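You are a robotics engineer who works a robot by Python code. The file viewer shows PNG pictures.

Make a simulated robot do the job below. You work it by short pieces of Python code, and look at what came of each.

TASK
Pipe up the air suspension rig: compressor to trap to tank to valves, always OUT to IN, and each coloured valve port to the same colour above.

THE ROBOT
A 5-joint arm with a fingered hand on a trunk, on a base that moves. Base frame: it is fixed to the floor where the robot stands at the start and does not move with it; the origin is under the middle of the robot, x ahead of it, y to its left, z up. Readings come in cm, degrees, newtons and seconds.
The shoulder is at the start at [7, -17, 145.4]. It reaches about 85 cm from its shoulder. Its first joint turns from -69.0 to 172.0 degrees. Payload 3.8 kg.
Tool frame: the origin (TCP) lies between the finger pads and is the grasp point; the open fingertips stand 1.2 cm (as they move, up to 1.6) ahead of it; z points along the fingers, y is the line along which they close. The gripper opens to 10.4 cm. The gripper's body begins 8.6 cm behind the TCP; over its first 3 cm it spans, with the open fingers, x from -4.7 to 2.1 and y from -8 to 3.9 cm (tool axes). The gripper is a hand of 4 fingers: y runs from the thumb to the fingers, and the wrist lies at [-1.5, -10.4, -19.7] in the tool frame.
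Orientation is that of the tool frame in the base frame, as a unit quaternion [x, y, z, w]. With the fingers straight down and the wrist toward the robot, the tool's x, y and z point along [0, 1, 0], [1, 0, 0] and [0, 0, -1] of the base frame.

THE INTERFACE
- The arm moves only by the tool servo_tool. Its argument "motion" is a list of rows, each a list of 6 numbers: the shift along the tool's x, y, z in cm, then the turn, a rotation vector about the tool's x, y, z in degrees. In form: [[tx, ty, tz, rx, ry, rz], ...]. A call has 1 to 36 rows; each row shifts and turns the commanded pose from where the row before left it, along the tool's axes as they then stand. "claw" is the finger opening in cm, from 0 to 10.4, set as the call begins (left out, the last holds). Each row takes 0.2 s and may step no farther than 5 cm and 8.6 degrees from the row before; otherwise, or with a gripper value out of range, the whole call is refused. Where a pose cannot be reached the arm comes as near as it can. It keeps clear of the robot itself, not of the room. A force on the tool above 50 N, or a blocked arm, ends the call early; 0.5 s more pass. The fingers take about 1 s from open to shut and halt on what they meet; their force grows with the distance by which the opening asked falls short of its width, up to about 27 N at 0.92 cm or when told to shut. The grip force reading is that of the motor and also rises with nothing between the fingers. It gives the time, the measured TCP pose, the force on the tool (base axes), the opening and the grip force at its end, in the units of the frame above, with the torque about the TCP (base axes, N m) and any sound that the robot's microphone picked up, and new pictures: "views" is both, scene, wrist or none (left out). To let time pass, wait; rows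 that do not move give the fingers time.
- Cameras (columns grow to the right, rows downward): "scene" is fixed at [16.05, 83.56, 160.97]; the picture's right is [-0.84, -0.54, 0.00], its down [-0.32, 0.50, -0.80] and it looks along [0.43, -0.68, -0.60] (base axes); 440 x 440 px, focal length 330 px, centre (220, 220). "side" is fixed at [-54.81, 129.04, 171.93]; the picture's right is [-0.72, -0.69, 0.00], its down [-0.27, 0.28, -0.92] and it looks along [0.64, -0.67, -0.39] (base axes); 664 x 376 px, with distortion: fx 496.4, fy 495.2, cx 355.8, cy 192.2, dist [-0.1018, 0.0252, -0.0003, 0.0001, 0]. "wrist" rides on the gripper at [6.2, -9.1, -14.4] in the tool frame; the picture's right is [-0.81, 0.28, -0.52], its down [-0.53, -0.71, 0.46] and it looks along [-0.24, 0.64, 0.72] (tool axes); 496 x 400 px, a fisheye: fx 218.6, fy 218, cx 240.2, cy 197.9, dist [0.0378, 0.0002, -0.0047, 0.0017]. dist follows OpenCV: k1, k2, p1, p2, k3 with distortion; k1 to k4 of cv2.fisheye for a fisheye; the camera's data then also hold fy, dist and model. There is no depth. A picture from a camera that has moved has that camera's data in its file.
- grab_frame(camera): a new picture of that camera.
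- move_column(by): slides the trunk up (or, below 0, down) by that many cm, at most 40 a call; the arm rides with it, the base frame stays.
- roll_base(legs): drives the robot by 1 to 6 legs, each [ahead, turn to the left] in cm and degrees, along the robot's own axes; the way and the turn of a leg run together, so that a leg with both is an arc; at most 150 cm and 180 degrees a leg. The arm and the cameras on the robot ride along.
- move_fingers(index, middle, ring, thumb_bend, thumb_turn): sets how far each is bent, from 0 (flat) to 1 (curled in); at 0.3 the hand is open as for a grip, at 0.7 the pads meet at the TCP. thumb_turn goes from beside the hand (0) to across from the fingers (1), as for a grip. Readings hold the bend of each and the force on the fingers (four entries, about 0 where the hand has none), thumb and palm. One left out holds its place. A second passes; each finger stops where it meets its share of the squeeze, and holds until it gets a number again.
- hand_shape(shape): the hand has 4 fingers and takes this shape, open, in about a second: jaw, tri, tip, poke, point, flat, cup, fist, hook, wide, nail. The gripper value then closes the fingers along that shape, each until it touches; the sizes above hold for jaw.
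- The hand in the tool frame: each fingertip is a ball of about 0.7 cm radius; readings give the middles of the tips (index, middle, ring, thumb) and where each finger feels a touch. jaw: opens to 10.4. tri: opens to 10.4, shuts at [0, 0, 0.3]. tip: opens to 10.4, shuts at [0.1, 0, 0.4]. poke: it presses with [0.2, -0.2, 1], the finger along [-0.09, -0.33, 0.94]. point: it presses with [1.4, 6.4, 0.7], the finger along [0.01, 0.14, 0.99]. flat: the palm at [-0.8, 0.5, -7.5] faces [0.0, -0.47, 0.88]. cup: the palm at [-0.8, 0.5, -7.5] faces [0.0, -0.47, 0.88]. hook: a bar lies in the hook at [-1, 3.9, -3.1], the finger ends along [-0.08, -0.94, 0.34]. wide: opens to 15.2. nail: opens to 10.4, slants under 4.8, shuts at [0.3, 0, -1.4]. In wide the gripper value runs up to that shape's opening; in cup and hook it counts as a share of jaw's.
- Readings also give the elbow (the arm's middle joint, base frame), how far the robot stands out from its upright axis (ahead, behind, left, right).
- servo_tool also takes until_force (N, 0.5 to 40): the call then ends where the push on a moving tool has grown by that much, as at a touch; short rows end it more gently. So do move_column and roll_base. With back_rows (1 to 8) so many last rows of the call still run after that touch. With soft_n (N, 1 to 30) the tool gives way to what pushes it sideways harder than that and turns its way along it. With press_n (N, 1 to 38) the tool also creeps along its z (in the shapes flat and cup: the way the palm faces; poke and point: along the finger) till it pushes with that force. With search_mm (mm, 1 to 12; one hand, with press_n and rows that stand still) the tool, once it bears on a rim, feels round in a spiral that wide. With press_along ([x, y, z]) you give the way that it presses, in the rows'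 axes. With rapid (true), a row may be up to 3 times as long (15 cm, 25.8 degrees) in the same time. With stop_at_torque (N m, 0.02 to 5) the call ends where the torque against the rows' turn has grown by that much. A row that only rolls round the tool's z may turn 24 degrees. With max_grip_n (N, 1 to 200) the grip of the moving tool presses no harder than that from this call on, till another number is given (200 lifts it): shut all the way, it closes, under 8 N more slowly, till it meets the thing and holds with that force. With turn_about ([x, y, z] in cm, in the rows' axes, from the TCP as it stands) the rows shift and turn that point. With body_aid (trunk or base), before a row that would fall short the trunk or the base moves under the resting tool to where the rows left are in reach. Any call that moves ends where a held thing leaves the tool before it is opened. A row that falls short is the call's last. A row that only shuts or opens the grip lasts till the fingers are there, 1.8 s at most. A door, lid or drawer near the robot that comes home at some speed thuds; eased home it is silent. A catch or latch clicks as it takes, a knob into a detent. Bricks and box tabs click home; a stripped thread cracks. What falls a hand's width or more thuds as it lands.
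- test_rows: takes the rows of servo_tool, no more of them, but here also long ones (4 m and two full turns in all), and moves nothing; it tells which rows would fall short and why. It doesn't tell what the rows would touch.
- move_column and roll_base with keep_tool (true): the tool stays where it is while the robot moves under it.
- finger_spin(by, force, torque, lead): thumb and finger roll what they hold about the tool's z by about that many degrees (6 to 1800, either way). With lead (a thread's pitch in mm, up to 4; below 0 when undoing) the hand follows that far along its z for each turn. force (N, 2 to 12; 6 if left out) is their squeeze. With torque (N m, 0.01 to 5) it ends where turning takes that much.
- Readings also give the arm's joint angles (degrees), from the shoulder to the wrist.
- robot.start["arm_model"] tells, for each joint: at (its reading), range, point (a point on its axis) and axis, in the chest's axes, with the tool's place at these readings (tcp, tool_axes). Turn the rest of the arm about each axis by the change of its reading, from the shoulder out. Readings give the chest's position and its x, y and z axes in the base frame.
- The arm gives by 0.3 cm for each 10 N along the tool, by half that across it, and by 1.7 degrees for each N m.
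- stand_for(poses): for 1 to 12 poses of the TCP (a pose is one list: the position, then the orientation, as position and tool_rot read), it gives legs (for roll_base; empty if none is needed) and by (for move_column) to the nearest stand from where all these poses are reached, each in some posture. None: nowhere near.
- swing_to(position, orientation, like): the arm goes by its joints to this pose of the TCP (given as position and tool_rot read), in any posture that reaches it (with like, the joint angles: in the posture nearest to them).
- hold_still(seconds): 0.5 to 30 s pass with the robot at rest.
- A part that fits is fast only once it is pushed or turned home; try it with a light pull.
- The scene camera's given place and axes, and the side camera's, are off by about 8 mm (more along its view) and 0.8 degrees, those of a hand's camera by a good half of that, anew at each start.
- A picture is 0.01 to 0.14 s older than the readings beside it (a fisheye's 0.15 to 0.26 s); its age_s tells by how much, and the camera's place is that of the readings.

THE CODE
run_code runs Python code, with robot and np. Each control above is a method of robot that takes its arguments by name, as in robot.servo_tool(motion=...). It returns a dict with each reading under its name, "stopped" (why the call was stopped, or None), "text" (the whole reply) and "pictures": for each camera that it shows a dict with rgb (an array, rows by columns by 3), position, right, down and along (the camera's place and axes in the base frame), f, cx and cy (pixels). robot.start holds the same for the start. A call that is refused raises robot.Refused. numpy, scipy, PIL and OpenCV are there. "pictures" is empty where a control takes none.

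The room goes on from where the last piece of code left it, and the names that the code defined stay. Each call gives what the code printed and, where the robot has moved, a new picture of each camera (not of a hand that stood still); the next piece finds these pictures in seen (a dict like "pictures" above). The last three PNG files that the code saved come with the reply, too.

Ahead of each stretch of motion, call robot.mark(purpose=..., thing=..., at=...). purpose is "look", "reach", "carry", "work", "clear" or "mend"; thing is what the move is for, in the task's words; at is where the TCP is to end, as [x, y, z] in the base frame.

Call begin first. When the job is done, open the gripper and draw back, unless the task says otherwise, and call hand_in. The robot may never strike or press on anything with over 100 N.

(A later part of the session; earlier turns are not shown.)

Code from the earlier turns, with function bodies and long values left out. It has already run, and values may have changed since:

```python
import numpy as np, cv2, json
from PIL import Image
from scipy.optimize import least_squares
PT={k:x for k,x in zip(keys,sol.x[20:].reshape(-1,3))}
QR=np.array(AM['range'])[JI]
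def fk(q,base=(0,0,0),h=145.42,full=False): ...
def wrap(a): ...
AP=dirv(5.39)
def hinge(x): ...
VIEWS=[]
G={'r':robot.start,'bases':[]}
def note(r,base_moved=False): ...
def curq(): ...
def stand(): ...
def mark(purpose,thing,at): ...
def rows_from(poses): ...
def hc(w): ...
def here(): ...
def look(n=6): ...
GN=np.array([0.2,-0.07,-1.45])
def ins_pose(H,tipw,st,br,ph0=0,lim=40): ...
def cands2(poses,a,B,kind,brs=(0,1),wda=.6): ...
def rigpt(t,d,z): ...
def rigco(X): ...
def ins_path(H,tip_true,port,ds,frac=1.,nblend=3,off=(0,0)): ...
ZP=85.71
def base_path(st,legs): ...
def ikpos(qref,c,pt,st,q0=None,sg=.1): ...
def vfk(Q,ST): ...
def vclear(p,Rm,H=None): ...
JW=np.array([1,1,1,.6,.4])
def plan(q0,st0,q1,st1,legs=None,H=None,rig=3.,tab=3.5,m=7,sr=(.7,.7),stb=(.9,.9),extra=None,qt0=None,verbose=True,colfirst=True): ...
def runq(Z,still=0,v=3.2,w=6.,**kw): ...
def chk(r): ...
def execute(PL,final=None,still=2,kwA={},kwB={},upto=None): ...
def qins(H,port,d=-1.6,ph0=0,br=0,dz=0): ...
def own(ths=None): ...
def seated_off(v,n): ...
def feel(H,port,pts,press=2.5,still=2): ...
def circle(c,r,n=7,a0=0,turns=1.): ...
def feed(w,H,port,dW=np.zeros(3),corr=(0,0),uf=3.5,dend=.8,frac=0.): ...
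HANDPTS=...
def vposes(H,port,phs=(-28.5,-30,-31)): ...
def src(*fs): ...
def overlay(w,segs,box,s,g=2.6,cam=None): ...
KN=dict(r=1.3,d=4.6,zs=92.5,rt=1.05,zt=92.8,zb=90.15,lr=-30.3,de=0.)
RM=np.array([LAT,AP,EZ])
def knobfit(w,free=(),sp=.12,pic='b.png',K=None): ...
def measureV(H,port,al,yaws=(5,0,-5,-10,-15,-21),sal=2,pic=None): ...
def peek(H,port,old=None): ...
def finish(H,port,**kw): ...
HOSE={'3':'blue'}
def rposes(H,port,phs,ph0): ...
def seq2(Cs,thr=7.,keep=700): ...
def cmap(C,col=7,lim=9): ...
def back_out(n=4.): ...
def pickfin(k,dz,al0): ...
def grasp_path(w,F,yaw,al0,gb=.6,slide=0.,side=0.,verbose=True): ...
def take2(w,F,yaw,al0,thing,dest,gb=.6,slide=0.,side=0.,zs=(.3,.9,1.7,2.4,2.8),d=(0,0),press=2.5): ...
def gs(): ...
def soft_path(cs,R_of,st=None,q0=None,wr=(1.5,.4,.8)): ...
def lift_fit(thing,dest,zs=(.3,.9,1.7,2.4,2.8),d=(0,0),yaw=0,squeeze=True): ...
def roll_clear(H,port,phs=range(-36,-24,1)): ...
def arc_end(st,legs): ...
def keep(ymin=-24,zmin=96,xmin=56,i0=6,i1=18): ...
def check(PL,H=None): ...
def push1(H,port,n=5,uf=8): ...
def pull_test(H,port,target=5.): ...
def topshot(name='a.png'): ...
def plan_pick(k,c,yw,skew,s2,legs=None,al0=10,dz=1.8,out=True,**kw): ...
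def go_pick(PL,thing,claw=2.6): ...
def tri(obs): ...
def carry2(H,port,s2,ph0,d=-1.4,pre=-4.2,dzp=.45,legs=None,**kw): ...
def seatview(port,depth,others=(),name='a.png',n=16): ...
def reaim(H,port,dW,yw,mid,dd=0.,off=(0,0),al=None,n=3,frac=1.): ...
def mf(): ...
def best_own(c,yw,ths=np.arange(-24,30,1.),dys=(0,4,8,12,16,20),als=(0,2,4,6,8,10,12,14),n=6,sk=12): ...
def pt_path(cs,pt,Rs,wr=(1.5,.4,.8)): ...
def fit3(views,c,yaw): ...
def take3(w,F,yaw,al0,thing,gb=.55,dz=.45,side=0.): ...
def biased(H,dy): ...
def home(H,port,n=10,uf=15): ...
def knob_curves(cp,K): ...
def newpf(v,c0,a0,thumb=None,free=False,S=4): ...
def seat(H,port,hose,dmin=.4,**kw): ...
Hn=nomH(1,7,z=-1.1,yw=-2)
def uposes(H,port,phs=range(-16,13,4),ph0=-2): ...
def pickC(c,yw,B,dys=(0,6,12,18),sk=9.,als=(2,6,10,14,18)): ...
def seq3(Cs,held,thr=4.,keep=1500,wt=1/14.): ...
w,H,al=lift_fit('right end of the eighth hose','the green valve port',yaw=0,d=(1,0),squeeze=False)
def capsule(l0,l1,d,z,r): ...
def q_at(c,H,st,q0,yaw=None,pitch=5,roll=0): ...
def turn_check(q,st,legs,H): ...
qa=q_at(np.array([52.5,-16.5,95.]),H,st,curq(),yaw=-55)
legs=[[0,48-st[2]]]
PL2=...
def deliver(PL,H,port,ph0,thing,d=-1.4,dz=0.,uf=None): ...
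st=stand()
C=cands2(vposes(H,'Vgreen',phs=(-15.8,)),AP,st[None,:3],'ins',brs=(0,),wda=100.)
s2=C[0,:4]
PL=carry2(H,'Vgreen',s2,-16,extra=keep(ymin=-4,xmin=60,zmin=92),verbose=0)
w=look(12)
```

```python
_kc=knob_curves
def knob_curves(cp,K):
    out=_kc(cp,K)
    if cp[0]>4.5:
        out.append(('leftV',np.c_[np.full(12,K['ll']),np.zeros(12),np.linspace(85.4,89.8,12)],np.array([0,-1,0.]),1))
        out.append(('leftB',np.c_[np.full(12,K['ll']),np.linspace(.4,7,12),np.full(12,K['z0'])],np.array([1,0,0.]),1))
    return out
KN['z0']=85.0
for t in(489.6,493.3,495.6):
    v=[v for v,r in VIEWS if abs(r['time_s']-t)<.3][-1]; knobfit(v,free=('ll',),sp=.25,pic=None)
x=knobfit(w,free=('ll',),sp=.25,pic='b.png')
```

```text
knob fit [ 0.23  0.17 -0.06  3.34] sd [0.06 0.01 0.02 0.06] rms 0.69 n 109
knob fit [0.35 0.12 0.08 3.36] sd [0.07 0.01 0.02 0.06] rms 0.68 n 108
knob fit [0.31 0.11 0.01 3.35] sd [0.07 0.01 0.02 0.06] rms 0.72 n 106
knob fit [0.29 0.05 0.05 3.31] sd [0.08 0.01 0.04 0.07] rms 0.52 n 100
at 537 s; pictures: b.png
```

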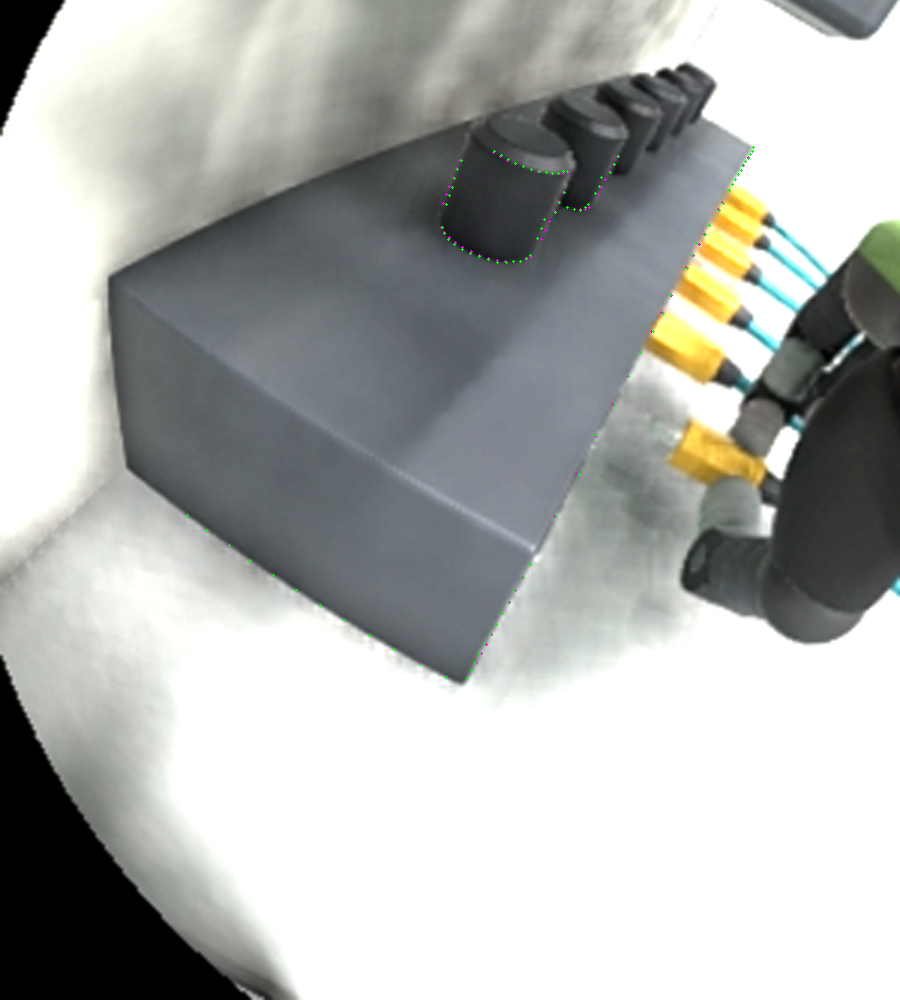

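```python
KN['ll']=3.34; H0=H
w,H,dW=measureV(H,'Vgreen',H['al'],yaws=(5,0,-5,-10),sal=2.5)
for n in('Vpurple','Vred'):
    e,x_,sd,cst=seated_off(w,n); print(n,'e',np.round(RM@e,2),'x',np.round(x_,2),'cost %.0f'%cst,'knob shift along e',round(-(dW@e),2))
tt=w['tp']+w['tR']@H['tip']+dW
for fr,dy in((0,0),(1,0),(1,-3)):
    ps=ins_path(biased(H,dy),tt,'Vgreen',[-.9,-.6,-.3,0,.5,1.25],frac=fr,nblend=3); print(fr,dy,[(round(np.degrees(np.arcsin(-x[1][2,1])),1),np.round(rigco(x[0]+dW+x[1]@HANDPTS[11]),1).tolist()) for x in ps[3::1]])
```

```text
knob fit [0.33 0.04 0.06] sd [0.03 0.01 0.02] rms 0.51 n 101
photo al 5.3 yaw 1.2 roll -20 x [ 0.7   0.02 -0.02] sd [1.8 1.8] tip [ 3.14 -0.05 -1.26] noise 18 [(5, 27)]
tip rel [ 0.34 -1.15  0.14] axis left/up [-0.2  1.2] F [ 0.1 -0.1 -0.4]
Vpurple e [ 0.49 -0.   -0.87] x [ 0.03 32.13 -1.28] cost 14 knob shift along e -0.11
Vred e [ 0.41  0.   -0.91] x [ 0.05 49.33 -2.33] cost 19 knob shift along e -0.08
0 0 [(np.float64(-17.1), [8.7, 1.2, 98.1]), (np.float64(-16.7), [8.7, 1.5, 98.2]), (np.float64(-16.1), [8.5, 2.0, 98.4]), (np.float64(-15.0), [8.3, 2.8, 98.6])]
1 0 [(np.float64(-17.2), [8.7, 1.4, 98.1]), (np.float64(-16.8), [8.7, 1.7, 98.2]), (np.float64(-16.1), [8.5, 2.2, 98.3]), (np.float64(-15.0), [8.3, 2.9, 98.6])]
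1 -3 [(np.float64(-16.5), [8.5, 1.9, 98.3]), (np.float64(-16.1), [8.4, 2.2, 98.4]), (np.float64(-15.4), [8.3, 2.7, 98.5]), (np.float64(-14.2), [8.1, 3.4, 98.8])]
at 537 s; pictures: a.png
```

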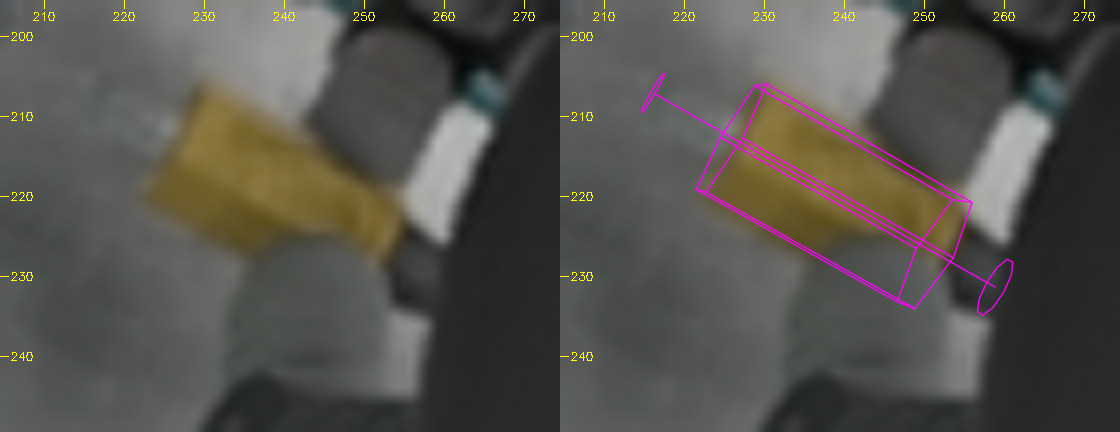

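```python
feed(w,biased(H,-1),'Vgreen',dW,uf=4,frac=1,dend=.85,corr=(.06,.01)); w,dW=peek(H,'Vgreen'); print(np.round(RM@G['r']['wrist_torque'],2))
```

```text
clear [0.27 0.75]
t 539.8 None | tip [0.02 0.06 0.04] F lat/in/up [-0.  -2.8 -0.2] gf 26.5 w 0.69 [] [0.39, 0.64, -1.47] [0.25, -0.71, -1.47]
['a touch in row 8; it went on from row 12'] 11
knob fit [0.3  0.03 0.03] sd [0.02 0.01 0.02] rms 0.56 n 102
tip rel [ 0.03  0.01 -0.  ] axis left/up [-1.   0.3] F [-0.  -2.8 -0.2]
[-0.03 -0.   -0.02]
at 540 s; pictures: scene, wrist, side, a.png
```

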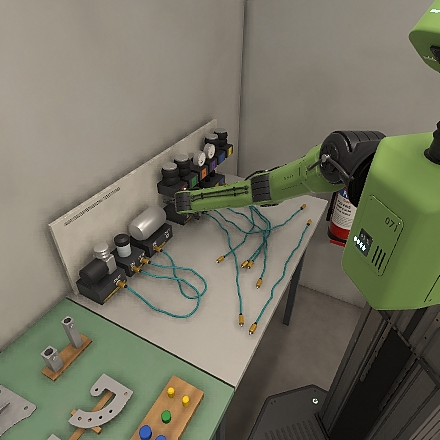

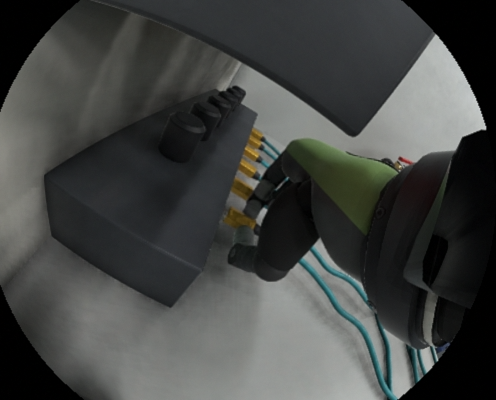

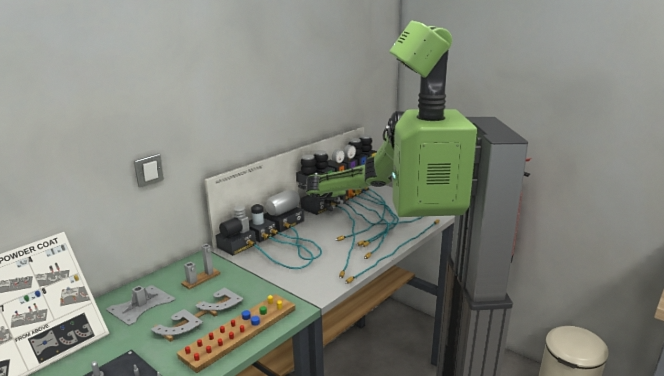

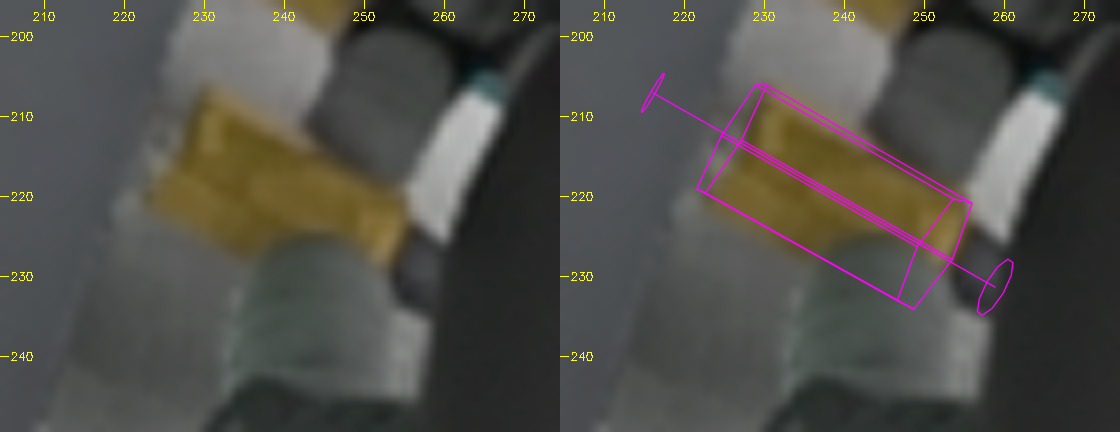

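```python
cc=(.12,.12); feel(H,'Vgreen',[(.07,.07),cc]+circle(cc,.15,6,30)+[cc]); w,dW=peek(H,'Vgreen')
```

```text
t 542.2 None | tip [0.21 0.07 0.03] F lat/in/up [ 1.7 -1.1  0.4] gf 27.5 w 0.69 [] [0.42, 0.6, -1.49] [0.36, -0.71, -1.57]
[]
knob fit [0.41 0.05 0.12] sd [0.03 0.01 0.02] rms 0.55 n 102
tip rel [0.32 0.09 0.15] axis left/up [-0.9  0.3] F [ 1.7 -1.1  0.4]
at 542 s; pictures: scene, wrist, side, a.png
```

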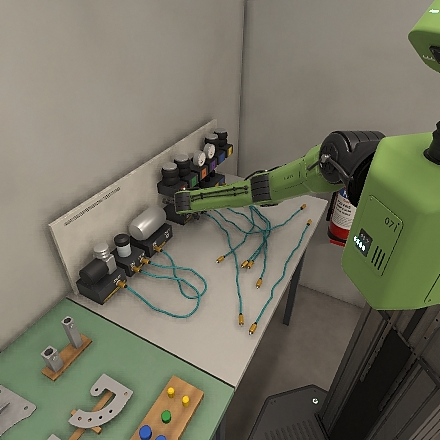

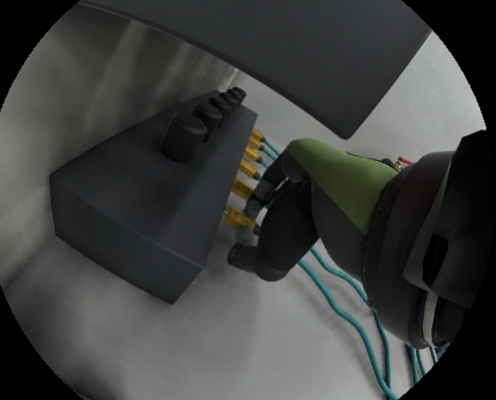

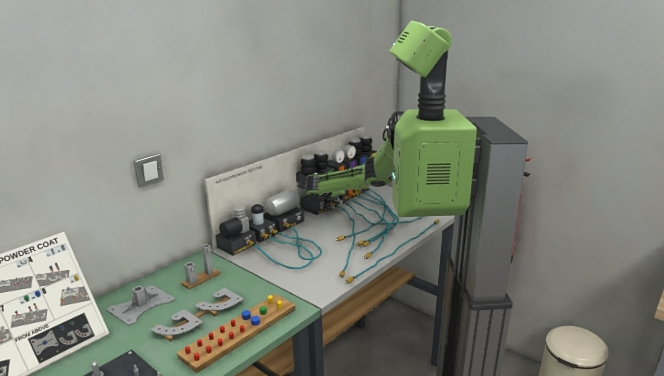

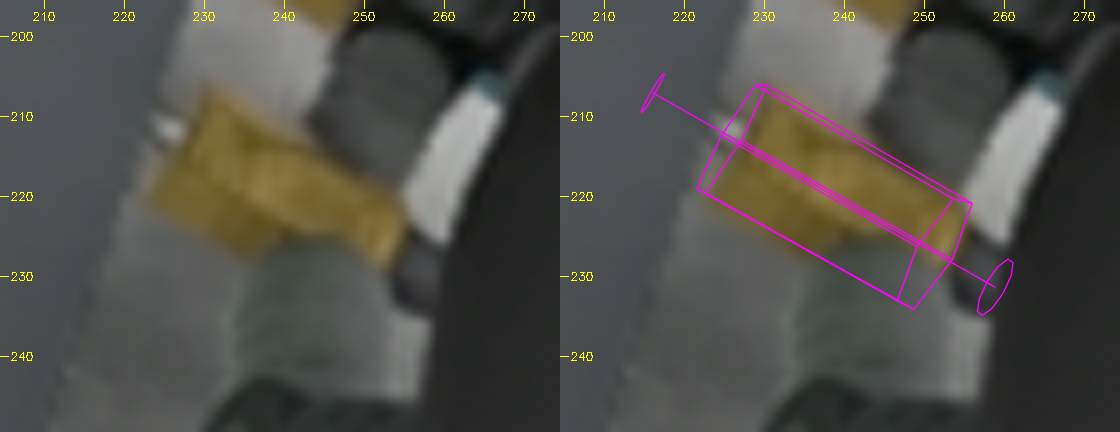

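```python
if seat(H,'Vgreen','8',dmin=.38,claw=2.1,back=1.5,up=.1): sc=topshot()
else: w,dW=peek(H,'Vgreen'); w,dW=seatview('Vgreen',.35,['Vpurple'],name='b.png')
```

```text
t 543.8 None | tip [0.37 0.62 0.25] F lat/in/up [ 0.1 -7.6  0.6] gf 27.3 w 0.69 [] [0.31, 0.56, -1.52] [0.23, -0.75, -1.52]
t 546.4 None | tip [0.38 1.54 0.19] F lat/in/up [  3.1 -16.    1.2] gf 26.7 w 0.68 ['heard: snap'] [0.28, 0.63, -1.43] [0.18, -0.68, -1.46]
t 547.9 None | tip [0.54 1.08 0.41] F lat/in/up [ 0.7  6.1 -0.9] gf 26.9 w 0.65 [] [0.49, 0.57, -1.38] [0.6, -0.69, -1.52]
t 550.1 stop None p [79.27 -0.51 86.23] F [0.3, 0.1, 0.0] T [0.0, 0.01, 0.02] w 2.18 gf 0.1 q [  3.1  49.6  55.9 -88.3 117.5] st [  9.93  28.06  48.08 134.24] fkerr [ 0.08 -0.08 -0.1 ] [ 0.05  0.14 -0.07]
   > joints allow a turn about the tool's z of: [10.0, 0.0]
[(60.39, 16.44, 4.0), (51.79, 13.66, 8.6), (49.02, -27.92, 3.7), (44.79, 18.74, 3.9), (43.1, 32.57, 3.5), (43.24, -19.06, 3.0), (38.61, 33.93, 3.9), (34.78, -21.21, 9.1)]
at 550 s; pictures: scene, wrist, side, a.png
```

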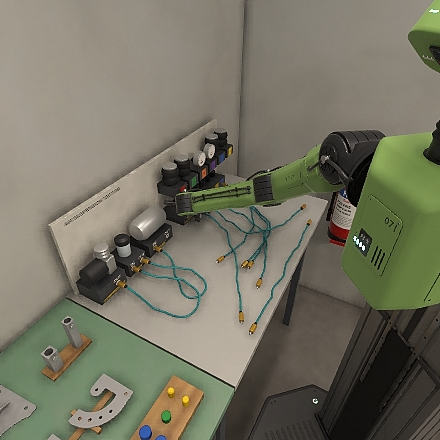

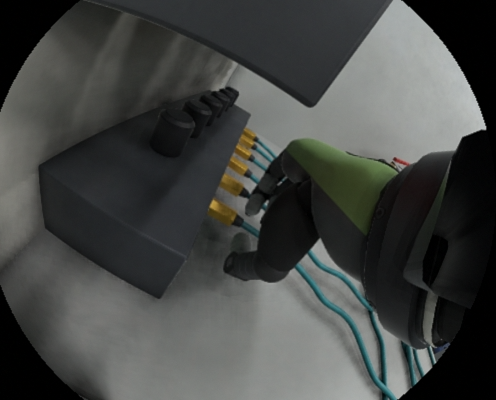

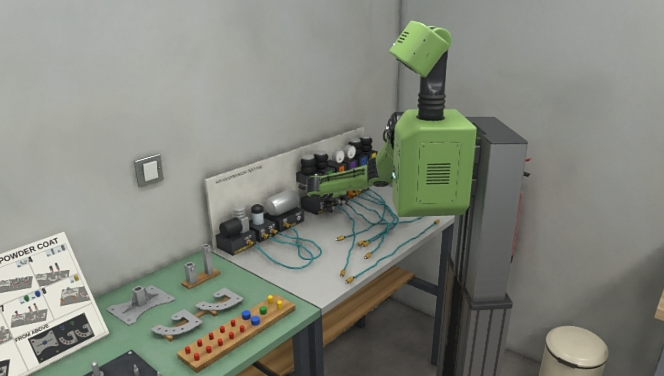

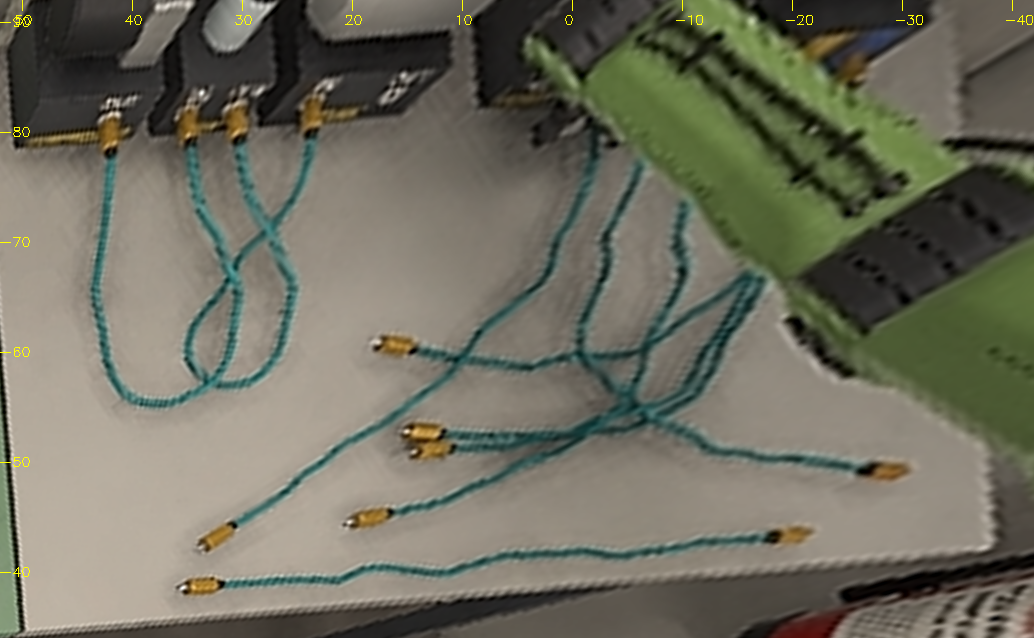

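```python
HOSE['8']='Vgreen'; c8=np.array([43.15,32.55,ZP]); y8=127
Cp=pickC(c8,y8,own(np.arange(20,70,1.)),dys=(-12,-8,-4,0,4),als=(3,6,9,12,15),sk=10); print(np.round(Cp[np.argsort(Cp[:,7])[:8]],1))
Cu=cands2(uposes(Hn,'Ugreen',phs=range(-14,11,2)),AP,own(np.arange(20,60,1.)),'ins',brs=(0,),wda=1.6); print(np.round(Cu[np.argsort(Cu[:,7])[:5]],1))
print(np.round(seq3([Cp,Cu],[0,1]),1))
```

```text
[[  9.9  28.1  54.  145.7   9.   -0.5   0.    0.  -41.1  17.6 103.4 -24.5  36.1   0. ]
 [  9.9  28.1  57.  146.5  12.   -0.5   0.    0.1 -42.5  19.5 100.3 -19.3  42.2   0. ]
 [  9.9  28.1  56.  143.4  12.   -0.5   0.    0.1 -45.   21.8 107.9 -24.2  43.8   0. ]
 [  9.9  28.1  53.  141.1   9.   -0.5   0.    0.1 -44.5  21.  114.2 -31.9  38.8   0. ]
 [  9.9  28.1  59.  145.7  15.   -0.5   0.    0.2 -44.9  21.9 100.8 -16.4  48.    0. ]
 [  9.9  28.1  58.  147.2   9.   -0.5   0.    0.2 -42.1  19.3  99.1 -19.3  37.8   4. ]
 [  9.9  28.1  55.  140.5  12.   -0.5   0.    0.2 -47.1  24.4 114.7 -28.9  45.7   0. ]
 [  9.9  28.1  57.  144.    9.   -0.5   0.    0.2 -44.8  21.7 107.  -24.5  39.6   4. ]]
[[  9.9  28.1  32.  140.9   7.    0.    0.    1.5  25.   42.3  60.7 -92.2 100.5  -1.9]
 [  9.9  28.1  33.  143.3   7.    0.    0.    1.5  24.1  41.9  56.7 -88.2 102.1  -1.9]
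 [  9.9  28.1  31.  142.4   7.    2.    0.    1.5  26.6  40.6  57.3 -89.2  99.9  -1.8]
 [  9.9  28.1  34.  142.    7.   -2.    0.    1.5  22.4  43.5  59.8 -90.8 102.8  -1.9]
 [  9.9  28.1  35.  144.1   7.   -2.    0.    1.5  21.7  43.2  56.1 -87.2 104.2  -1.9]]
total 8.2
[[  9.9  28.1  49.  144.3  12.   -0.5   0.    0.8 -39.6  14.8 106.6 -28.4  37.4  -8. ]
 [  9.9  28.1  37.  144.8   7.   -4.    0.    1.6  19.3  44.4  55.3 -86.4 106.4  -2. ]]
at 550 s; pictures: none, as the robot has not moved
```

```python
st=stand(); k=np.abs(Cp[:,2]-48)<.6; print(np.round(Cp[k][np.argsort(Cp[k,7])[:6]],1)); r=Cp[k][np.argmin(Cp[k,7]+((Cp[k,3]-144.5)/4)**2)]; print(r)
PL=plan_pick('8L',c8,y8,r[13],np.r_[st[:3],r[3]],al0=r[4],tab=6,m=9)
# the same joint angles at the present trunk height
q=PL['B'][-1]; ps=[here()]+[fk(z,st[:3],st[3]) for z in list(PL['A'][1:])+list(PL['B'][1:])]
print(robot.test_rows(motion=rows_from(ps))['text'][:700])
```

```text
[[  9.9  28.1  48.  144.7  15.   -0.5   0.    1.8 -38.9  13.8 104.8 -26.3  40.6 -12. ]]
[  9.93  28.06  48.   144.74  15.    -0.5    0.     1.78 -38.95  13.84 104.8  -26.26  40.57 -12.  ]
al 15.1 s*ph -0.5 dyaw 0.0 cost 0.0 [-39.  14. 105. -26.  41.]
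cost 102 legs None qt [-19.  51. 109. -91.  97.]
[[ 79.6   0.1  89.8   1.1   3.  -57.6 -68.    0.5  51.3  61.1 -91.3 124.3]
 [ 79.4   2.9  92.4   3.    5.5 -49.7 -65.7  -4.5  53.2  73.1 -96.  126. ]
 [ 77.7   7.8  92.8   3.1   6.  -46.2 -69.   -9.3  53.2  85.8 -97.3 118.7]
 [ 75.   13.3  92.6   3.9   6.  -43.7 -73.7 -14.   52.6  98.1 -95.5 108.2]
 [ 71.1  19.   92.3   7.    5.9 -40.3 -78.5 -18.7  51.3 109.4 -91.   96.9]
 [ 71.1  19.  102.8   9.8  16.4 -40.3 -78.5 -18.7  51.3 109.4 -91.   96.9]
 [ 64.7  23.6  98.3  12.4  12.4 -32.4 -87.1 -25.   44.8 114.5 -78.3  85.2]
 [ 57.6  27.7  95.1  18.4   9.3 119.5 -84.6 -31.1  37.3 117.7 -64.3  73.7]
 [ 50.7  30.7  92.8  23.    7.1 118.7 -77.5 -36.7  28.4 118.3 -49.6  62. ]
 [ 45.1  31.9  89.8  21.1   4.  115.8 -74.  -40.5  18.8 113.9 -35.5  49.3]]
column moves (by, rig, table) [(np.float64(10.5), np.float64(7.0), np.float64(5.9)), (np.float64(0.0), np.float64(9.8), np.float64(16.4))]
every row is in reach
fingertips at the last pose, as now bent (base frame): [[45.0, 32.7, 77.1], [43.8, 30.1, 80.1], [44.3, 28.3, 80.4], [41.6, 31.2, 77.2]]
at 550 s; pictures: scene, wrist, side
```

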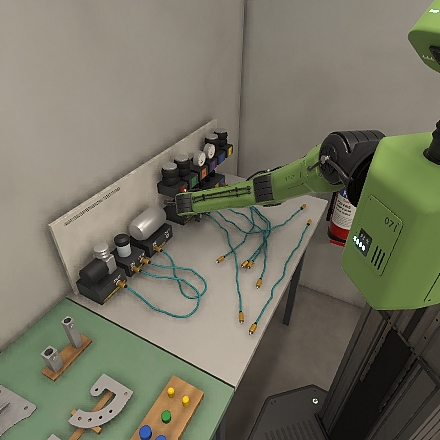

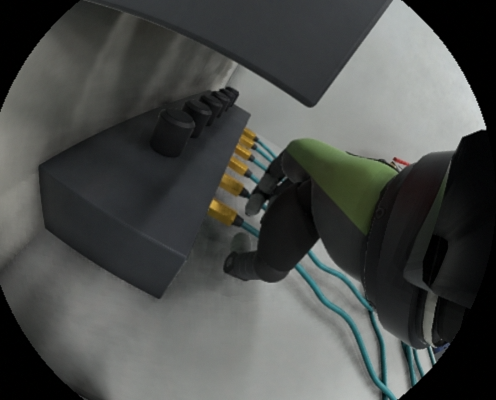

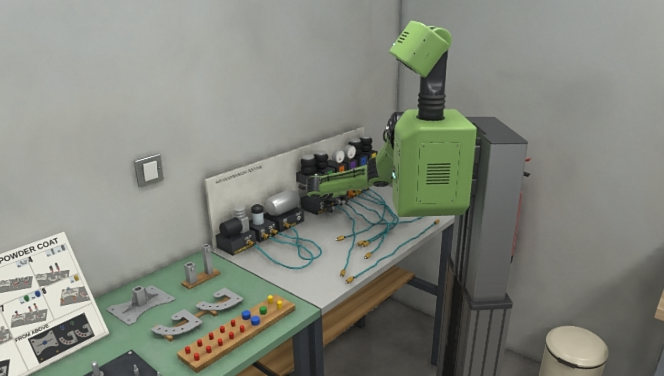

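```python
k=(Cp[:,13]==0)&(Cp[:,4]==9); print(np.round(Cp[k],1)[:6]); r=Cp[k][np.argmin(np.abs(Cp[k,3]-145))]
PL=plan_pick('8L',c8,y8,0,np.r_[st[:2],r[2],r[3]],al0=9,tab=6,m=9,sr=(.35,.7),stb=(.35,.9))
assert PL['cost']<150
w,F=go_pick(PL,'free end of the green hose',claw=2.4)
```

```text
[[  9.9  28.1  52.  136.7   9.   -0.5   0.    1.5 -47.1  25.1 123.9 -38.9  42.3   0. ]
 [  9.9  28.1  53.  141.1   9.   -0.5   0.    0.1 -44.5  21.  114.2 -31.9  38.8   0. ]
 [  9.9  28.1  54.  145.7   9.   -0.5   0.    0.  -41.1  17.6 103.4 -24.5  36.1   0. ]]
al 9.0 s*ph -0.5 dyaw -0.0 cost 0.0 [-41.  18. 103. -25.  36.]
cost 99 legs [[0, 5.92307514384197]] qt [-21.  53. 109. -88. 110.]
[[ 79.7   0.2  89.8   0.8   3.  -58.7 -68.4   0.2  51.4  61.5 -90.8 122.5]
 [ 79.7   2.9  92.3   2.7   5.5 -47.8 -65.7  -5.5  53.6  73.8 -94.4 125.4]
 [ 78.1   7.5  92.7   3.    5.9 -37.8 -67.6 -11.   53.9  86.2 -94.9 122.9]
 [ 75.6  12.7  92.6   4.    6.  -25.8 -71.4 -16.3  53.8  98.1 -92.7 117.4]
 [ 71.9  18.1  92.3   7.    5.9  -9.1 -76.  -21.5  53.3 108.9 -88.2 110.3]
 [ 72.4  21.3 103.8   9.9  17.3  -6.2 -76.  -21.5  53.3 108.9 -88.2 110.3]
 [ 72.6  24.5 103.8   9.4  17.3  -3.2 -76.  -21.5  53.3 108.9 -88.2 110.3]
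 [ 65.7  27.8  99.   11.4  13.   32.2 -84.9 -28.   47.6 113.4 -75.6  96.2]
 [ 58.2  30.4  95.5  17.9   9.7 118.  -83.7 -34.1  40.7 116.3 -61.8  81.3]
 [ 50.9  32.1  93.   21.2   7.2 130.8 -79.2 -39.5  32.5 116.7 -47.3  65.2]
 [ 45.1  32.3  89.7  19.7   4.  129.  -78.6 -43.   23.1 112.4 -33.5  47.5]]
column moves (by, rig, table) [(np.float64(11.4), np.float64(7.0), np.float64(5.9)), (np.float64(0.0), np.float64(9.4), np.float64(17.3))]
rows 12 clear [0.24 0.97] every row is in reach
al 9.1 s*ph -0.5 dyaw 0.0 cost 0.0 [-41.  18. 104. -25.  36.]
rows 17 clear [9.39 1.76] every row is in reach
t 559.8 stop None p [43.53 32.25 85.96] F [-0.3, -0.1, -0.2] T [0.03, 0.06, 0.03] w 2.44 gf 0.0 q [-42.7  19.  107.9 -27.4  37.9] st [  9.98  27.92  54.03 145.59] fkerr [-0.04  0.07 -0.08] [0.04 0.02 0.  ]
   > mean force: [0.23, 0.0, -0.5]
   > joints allow a turn about the tool's z of: [0.0, 0.0]
ff [0.0, 0.0, 0.0, 0.0, 0.1, 0.0] tips [[0.16, 1.82, -1.42], [-0.82, -0.4, -4.81], [-2.53, -0.68, -5.57], [0.17, -1.93, -1.53]] bend [0.71, 0.93, 0.95, 0.5, 1.0]
plug [43.13 32.44 85.71] moved [-0.02 -0.11  0.  ] yaw 128.3 inl 0.41
at 560 s; pictures: scene, wrist, side, a.png, b.png
```

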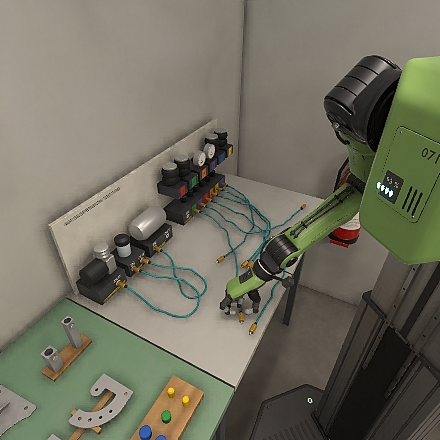

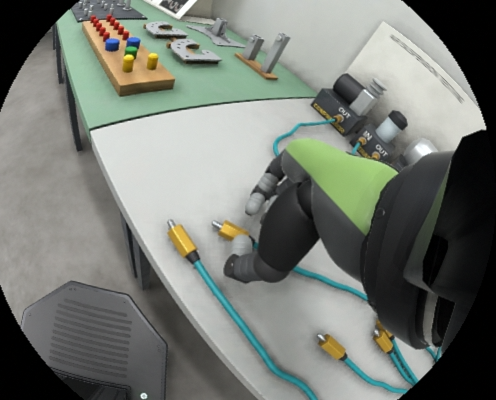

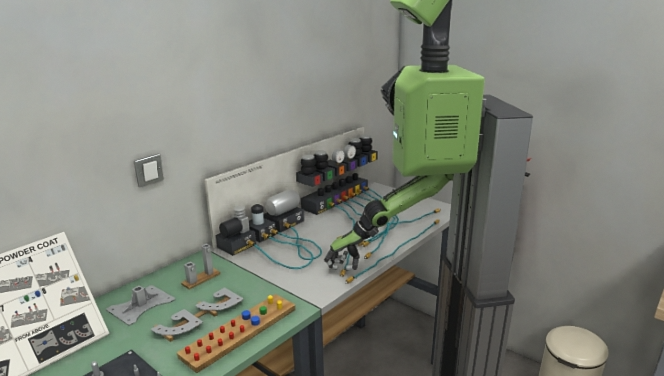

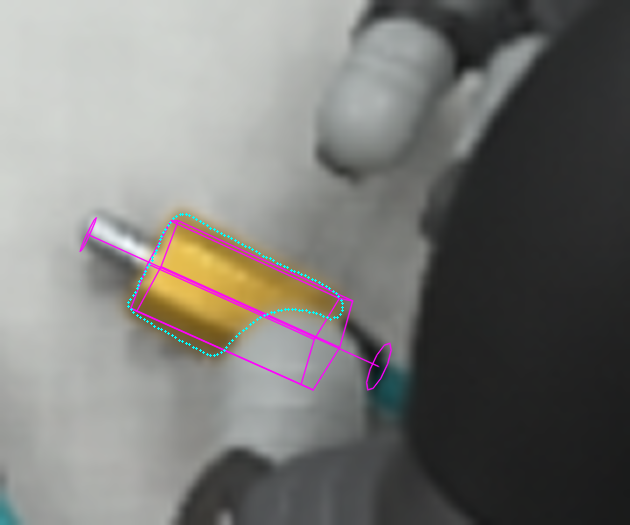

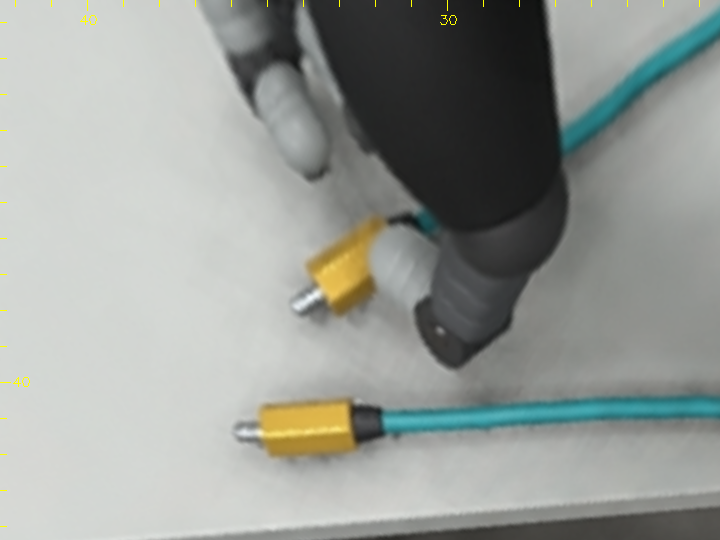

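```python
o=take2(w,F,127,9,'free end of the green hose','the upper green port',gb=.7)
w,H,al=lift_fit('free end of the green hose','the upper green port',yaw=-2,d=(1,-.8),squeeze=False)
Cu=cands2(uposes(H,'Ugreen',phs=range(-14,7,2)),AP,own(np.arange(28,56,1.)),'ins',brs=(0,),wda=1.6); k=np.abs(Cu[:,3]-stand()[3])<1.2; print(np.round(Cu[k],1))
```

```text
al 9.1 s*ph -0.5 dyaw 0.0 cost 0.0 [-41.  18. 104. -25.  36.]
down [-1.1, -0.1, 2.0] [None, None, None, [-0.26, -2.21, -0.78]] [43.58 31.8  85.77]
t 562.4 w 0.98 gf 7.5 touch [0.32, 0.73, -1.19] [0.11, -1.02, -1.11] F [-0.1 -0.1  2.2] tips [0.4, 0.91, -1.32] [0.15, -1.53, -1.47]
t 564.0 w 0.71 gf 26.5 touch [0.37, 0.5, -1.45] [0.27, -0.81, -1.61] F [-0.1 -0.1  0.1] tips [0.4, 0.9, -1.36] [0.34, -1.16, -1.66]
photo al 7.0 yaw -0.5 roll 36 x [ 0.76  0.   -0.02] sd [1.7 1.3] tip [ 3.15 -0.16 -1.2 ] noise 33 [(12, 667), (7, 95), (8, 95)]
al0 9.1 mid [ 0.31 -0.14 -1.53]
[[ 10.   27.9  45.  145.1   7.  -14.    0.    2.8   7.6  49.4  56.1 -86.6 114.7  -2.1]
 [ 10.   27.9  46.  146.4   7.  -14.    0.    2.8   7.4  49.   53.1 -84.2 115.6  -2.1]
 [ 10.   27.9  43.  144.5   7.  -12.    0.    2.4   9.8  48.6  57.6 -87.4 112.5  -2. ]
 [ 10.   27.9  44.  145.9   7.  -12.    0.    2.4   9.5  48.3  54.5 -84.8 113.6  -2. ]
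 [ 10.   27.9  42.  145.4   7.  -10.    0.    2.1  11.7  47.4  55.8 -85.5 111.4  -2. ]
 [ 10.   27.9  43.  146.7   7.  -10.    0.    2.1  11.4  47.1  52.7 -82.9 112.5  -2. ]
 [ 10.   27.9  40.  144.8   7.   -8.    0.    1.8  14.   46.5  57.  -86.3 109.3  -1.9]
 [ 10.   27.9  41.  146.2   7.   -8.    0.    1.8  13.6  46.2  53.8 -83.5 110.4  -2. ]
 [ 10.   27.9  39.  145.7   7.   -6.    0.    1.6  15.8  45.1  54.7 -84.1 108.2  -1.9]
 [ 10.   27.9  37.  145.2   7.   -4.    0.    1.5  18.2  44.   55.5 -84.8 106.1  -1.9]
 [ 10.   27.9  38.  146.7   7.   -4.    0.    1.5  17.8  43.8  52.1 -81.8 107.1  -1.9]
 [ 10.   27.9  35.  144.6   7.   -2.    0.    1.4  20.5  42.8  56.2 -85.5 103.9  -1.8]
 [ 10.   27.9  36.  146.3   7.   -2.    0.    1.4  20.1  42.6  52.6 -82.3 105.   -1.8]
 [ 10.   27.9  34.  145.8   7.    0.    0.    1.4  22.5  41.3  53.  -82.8 102.9  -1.8]
 [ 10.   27.9  32.  145.2   7.    2.    0.    1.4  24.8  39.9  53.1 -83.3 100.9  -1.7]
 [ 10.   27.9  30.  144.7   7.    4.    0.    1.5  27.2  38.4  53.1 -83.8  98.9  -1.7]
 [ 10.   27.9  31.  146.6   7.    4.    0.    1.6  26.9  38.3  49.1 -80.1  99.9  -1.8]
 [ 10.   27.9  29.  146.2   7.    6.    0.    1.7  29.3  36.8  48.6 -80.3  98.   -1.7]]
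at 564 s; pictures: scene, wrist, side, a.png
```

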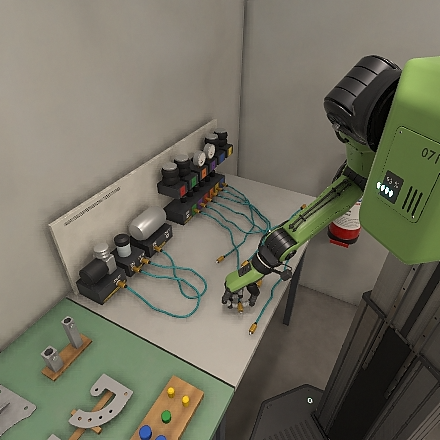

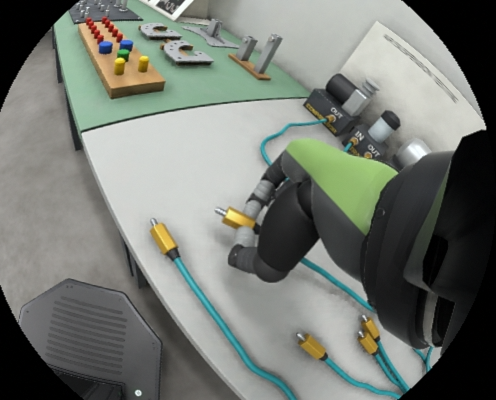

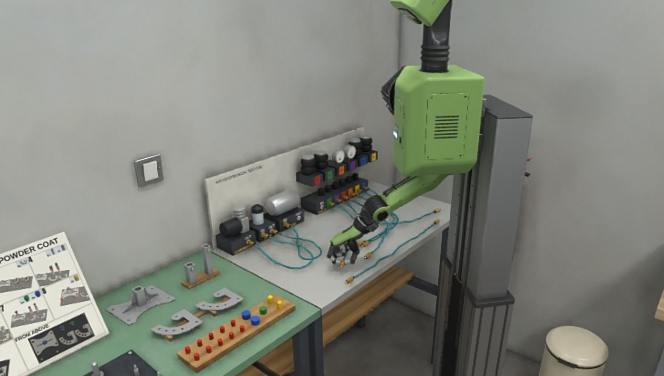

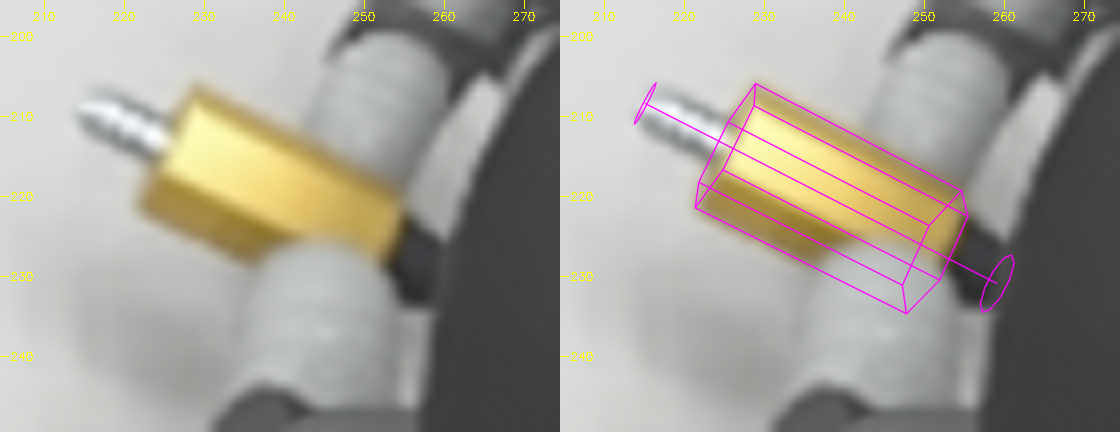

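```python
def leash(port,Lmax=47.,zmin=102,rate=.7,ymin=-99,xmin=0):
    c0=(lambda p,Rm:p+Rm@GN)(*here()); P0=PT[port]-6*AP
    def f(c,Rm,d,Q):
        D=np.linalg.norm(c-P0,axis=1)+6
        return np.r_[hinge(D-np.maximum(Lmax,np.linalg.norm(c0-P0)+6-.3*d[:,0]))*3,hinge(np.minimum(np.minimum(zmin,c0[2]+rate*d[:,0]),100.5+.5*d[:,1])-c[:,2]),hinge(ymin-c[:,1])*1.5,hinge(xmin-c[:,0])*1.5]
    return f
st=stand(); s2=np.r_[st[:2],39,st[3]]
PL=carry2(H,'Ugreen',s2,-6,extra=leash('Vgreen',zmin=104))
```

```text
roll -11.5
cost 80 legs [[0, -15.019523517181113]] qt [-23.  46. 123. -88.  71.]
[[ 46.6  31.6  90.2  20.    4.5 125.5   0.2 -42.6  25.8 113.5 -36.1  44.9]
 [ 50.6  32.2  94.   19.8   8.2 120.3  -4.6 -38.6  31.8 120.  -52.4  51.8]
 [ 55.2  32.3  97.9  20.3  12.1 112.5 -10.1 -33.2  37.8 124.1 -67.8  59. ]
 [ 60.7  31.5 101.8  17.4  15.9 100.9 -15.1 -26.6  43.7 124.6 -81.6  66.7]
 [ 63.7  30.8 103.9  15.5  17.9  93.5 -16.8 -23.   46.5 123.5 -87.7  70.8]
 [ 63.8  26.7 103.9  15.2  17.9  89.2 -16.8 -23.   46.5 123.5 -87.7  70.8]
 [ 63.5  22.7 103.9  15.6  17.9  84.9 -16.8 -23.   46.5 123.5 -87.7  70.8]
 [ 63.   18.7 103.9  16.4  17.9  80.6 -16.8 -23.   46.5 123.5 -87.7  70.8]
 [ 62.6  16.7 103.9  16.2  17.9  78.4 -16.8 -23.   46.5 123.5 -87.7  70.8]
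 [ 67.7  12.1 103.8  10.3  17.7  59.1 -16.3 -16.1  48.1 112.2 -93.   80.9]
 [ 71.8   7.4 103.7   7.6  17.3  39.8 -12.5  -9.3  48.7  99.7 -95.9  91.6]
 [ 74.6   3.  102.5   5.2  16.1  21.7  -6.6  -2.8  48.1  85.7 -95.9 103. ]]
column moves (by, rig, table) [(np.float64(0.0), np.float64(20.3), np.float64(2.8)), (np.float64(0.0), np.float64(16.2), np.float64(17.9))]
roll -9.7
roll -8.3
B fine: rig [5.6 5.2 4.9 4.7 4.4 4.2 4.1 3.5 3.1 2.8 2.4 2.  1.6 1.2] tab [16.3 16.1 15.7 15.4 15.  14.7 14.3 13.9 13.9 13.8 13.7 13.7 13.7 13.7]
at 564 s; pictures: none, as the robot has not moved
```

```python
deliver(PL,H,'Ugreen',-6,'green hose to the upper green port')
w=look(12); cam=hc(w); print(rigco(cam['position'])); sc=topshot('b.png')
segs=[]
for n in('Ured','Ugreen','Uorange','Upurple'):
    l=rigco(PT[n])[0]; segs+=[[rigpt(l+t,0,102.1) for t in np.linspace(-3.3,3.3,20)],[rigpt(l+3.3,d,102.1) for d in np.linspace(0,4,12)],[rigpt(l-3.3,d,102.1) for d in np.linspace(0,4,12)]]
Image.fromarray(overlay(w,segs,(60,60,330,400),3,g=1.6)).save('a.png')
```

```text
roll -8.3
rows 10 clear [15.53  2.81] every row is in reach
roll -8.3
rows 18 clear [ 2.21 13.66] every row is in reach
t 572.4 stop None p [78.92 -1.24 98.5 ] F [0.0, 0.0, -0.2] T [0.0, 0.01, -0.02] w 0.67 gf 27.0 q [ 10.7  45.9  61.1 -87.5 110.8] st [  9.82  28.14  39.09 145.59] fkerr [ 0.12 -0.22 -0.01] [0.03 0.07 0.08]
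   > mean force: [0.19, 0.06, -0.31]
   > touch: [[0.46, 0.49, -1.47], -, -, [0.3, -0.83, -1.62]]
   > joints allow a turn about the tool's z of: [10.0, 0.0]
ff [22.5, 0.1, 0.0, 0.1, 22.7, 0.1] tips [[0.4, 0.9, -1.36], [-0.72, -0.34, -5.9], [-2.47, -0.52, -6.44], [0.34, -1.16, -1.66]] bend [0.75, 1.0, 1.0, 0.5, 1.0]
t 572.4 w 0.67 gf 27.0 touch [0.46, 0.49, -1.47] [0.3, -0.83, -1.62] F [ 0.   0.2 -0.3] tips [0.4, 0.9, -1.36] [0.34, -1.16, -1.66]
[  6.53  -0.02 112.55]
[(60.41, 16.43, 4.1), (51.8, 13.63, 8.3), (48.94, -27.93, 3.4), (44.79, 18.78, 3.9), (43.23, -19.06, 3.0), (38.61, 33.93, 3.9), (34.77, -21.17, 9.2)]
at 572 s; pictures: scene, wrist, side, b.png, a.png
```

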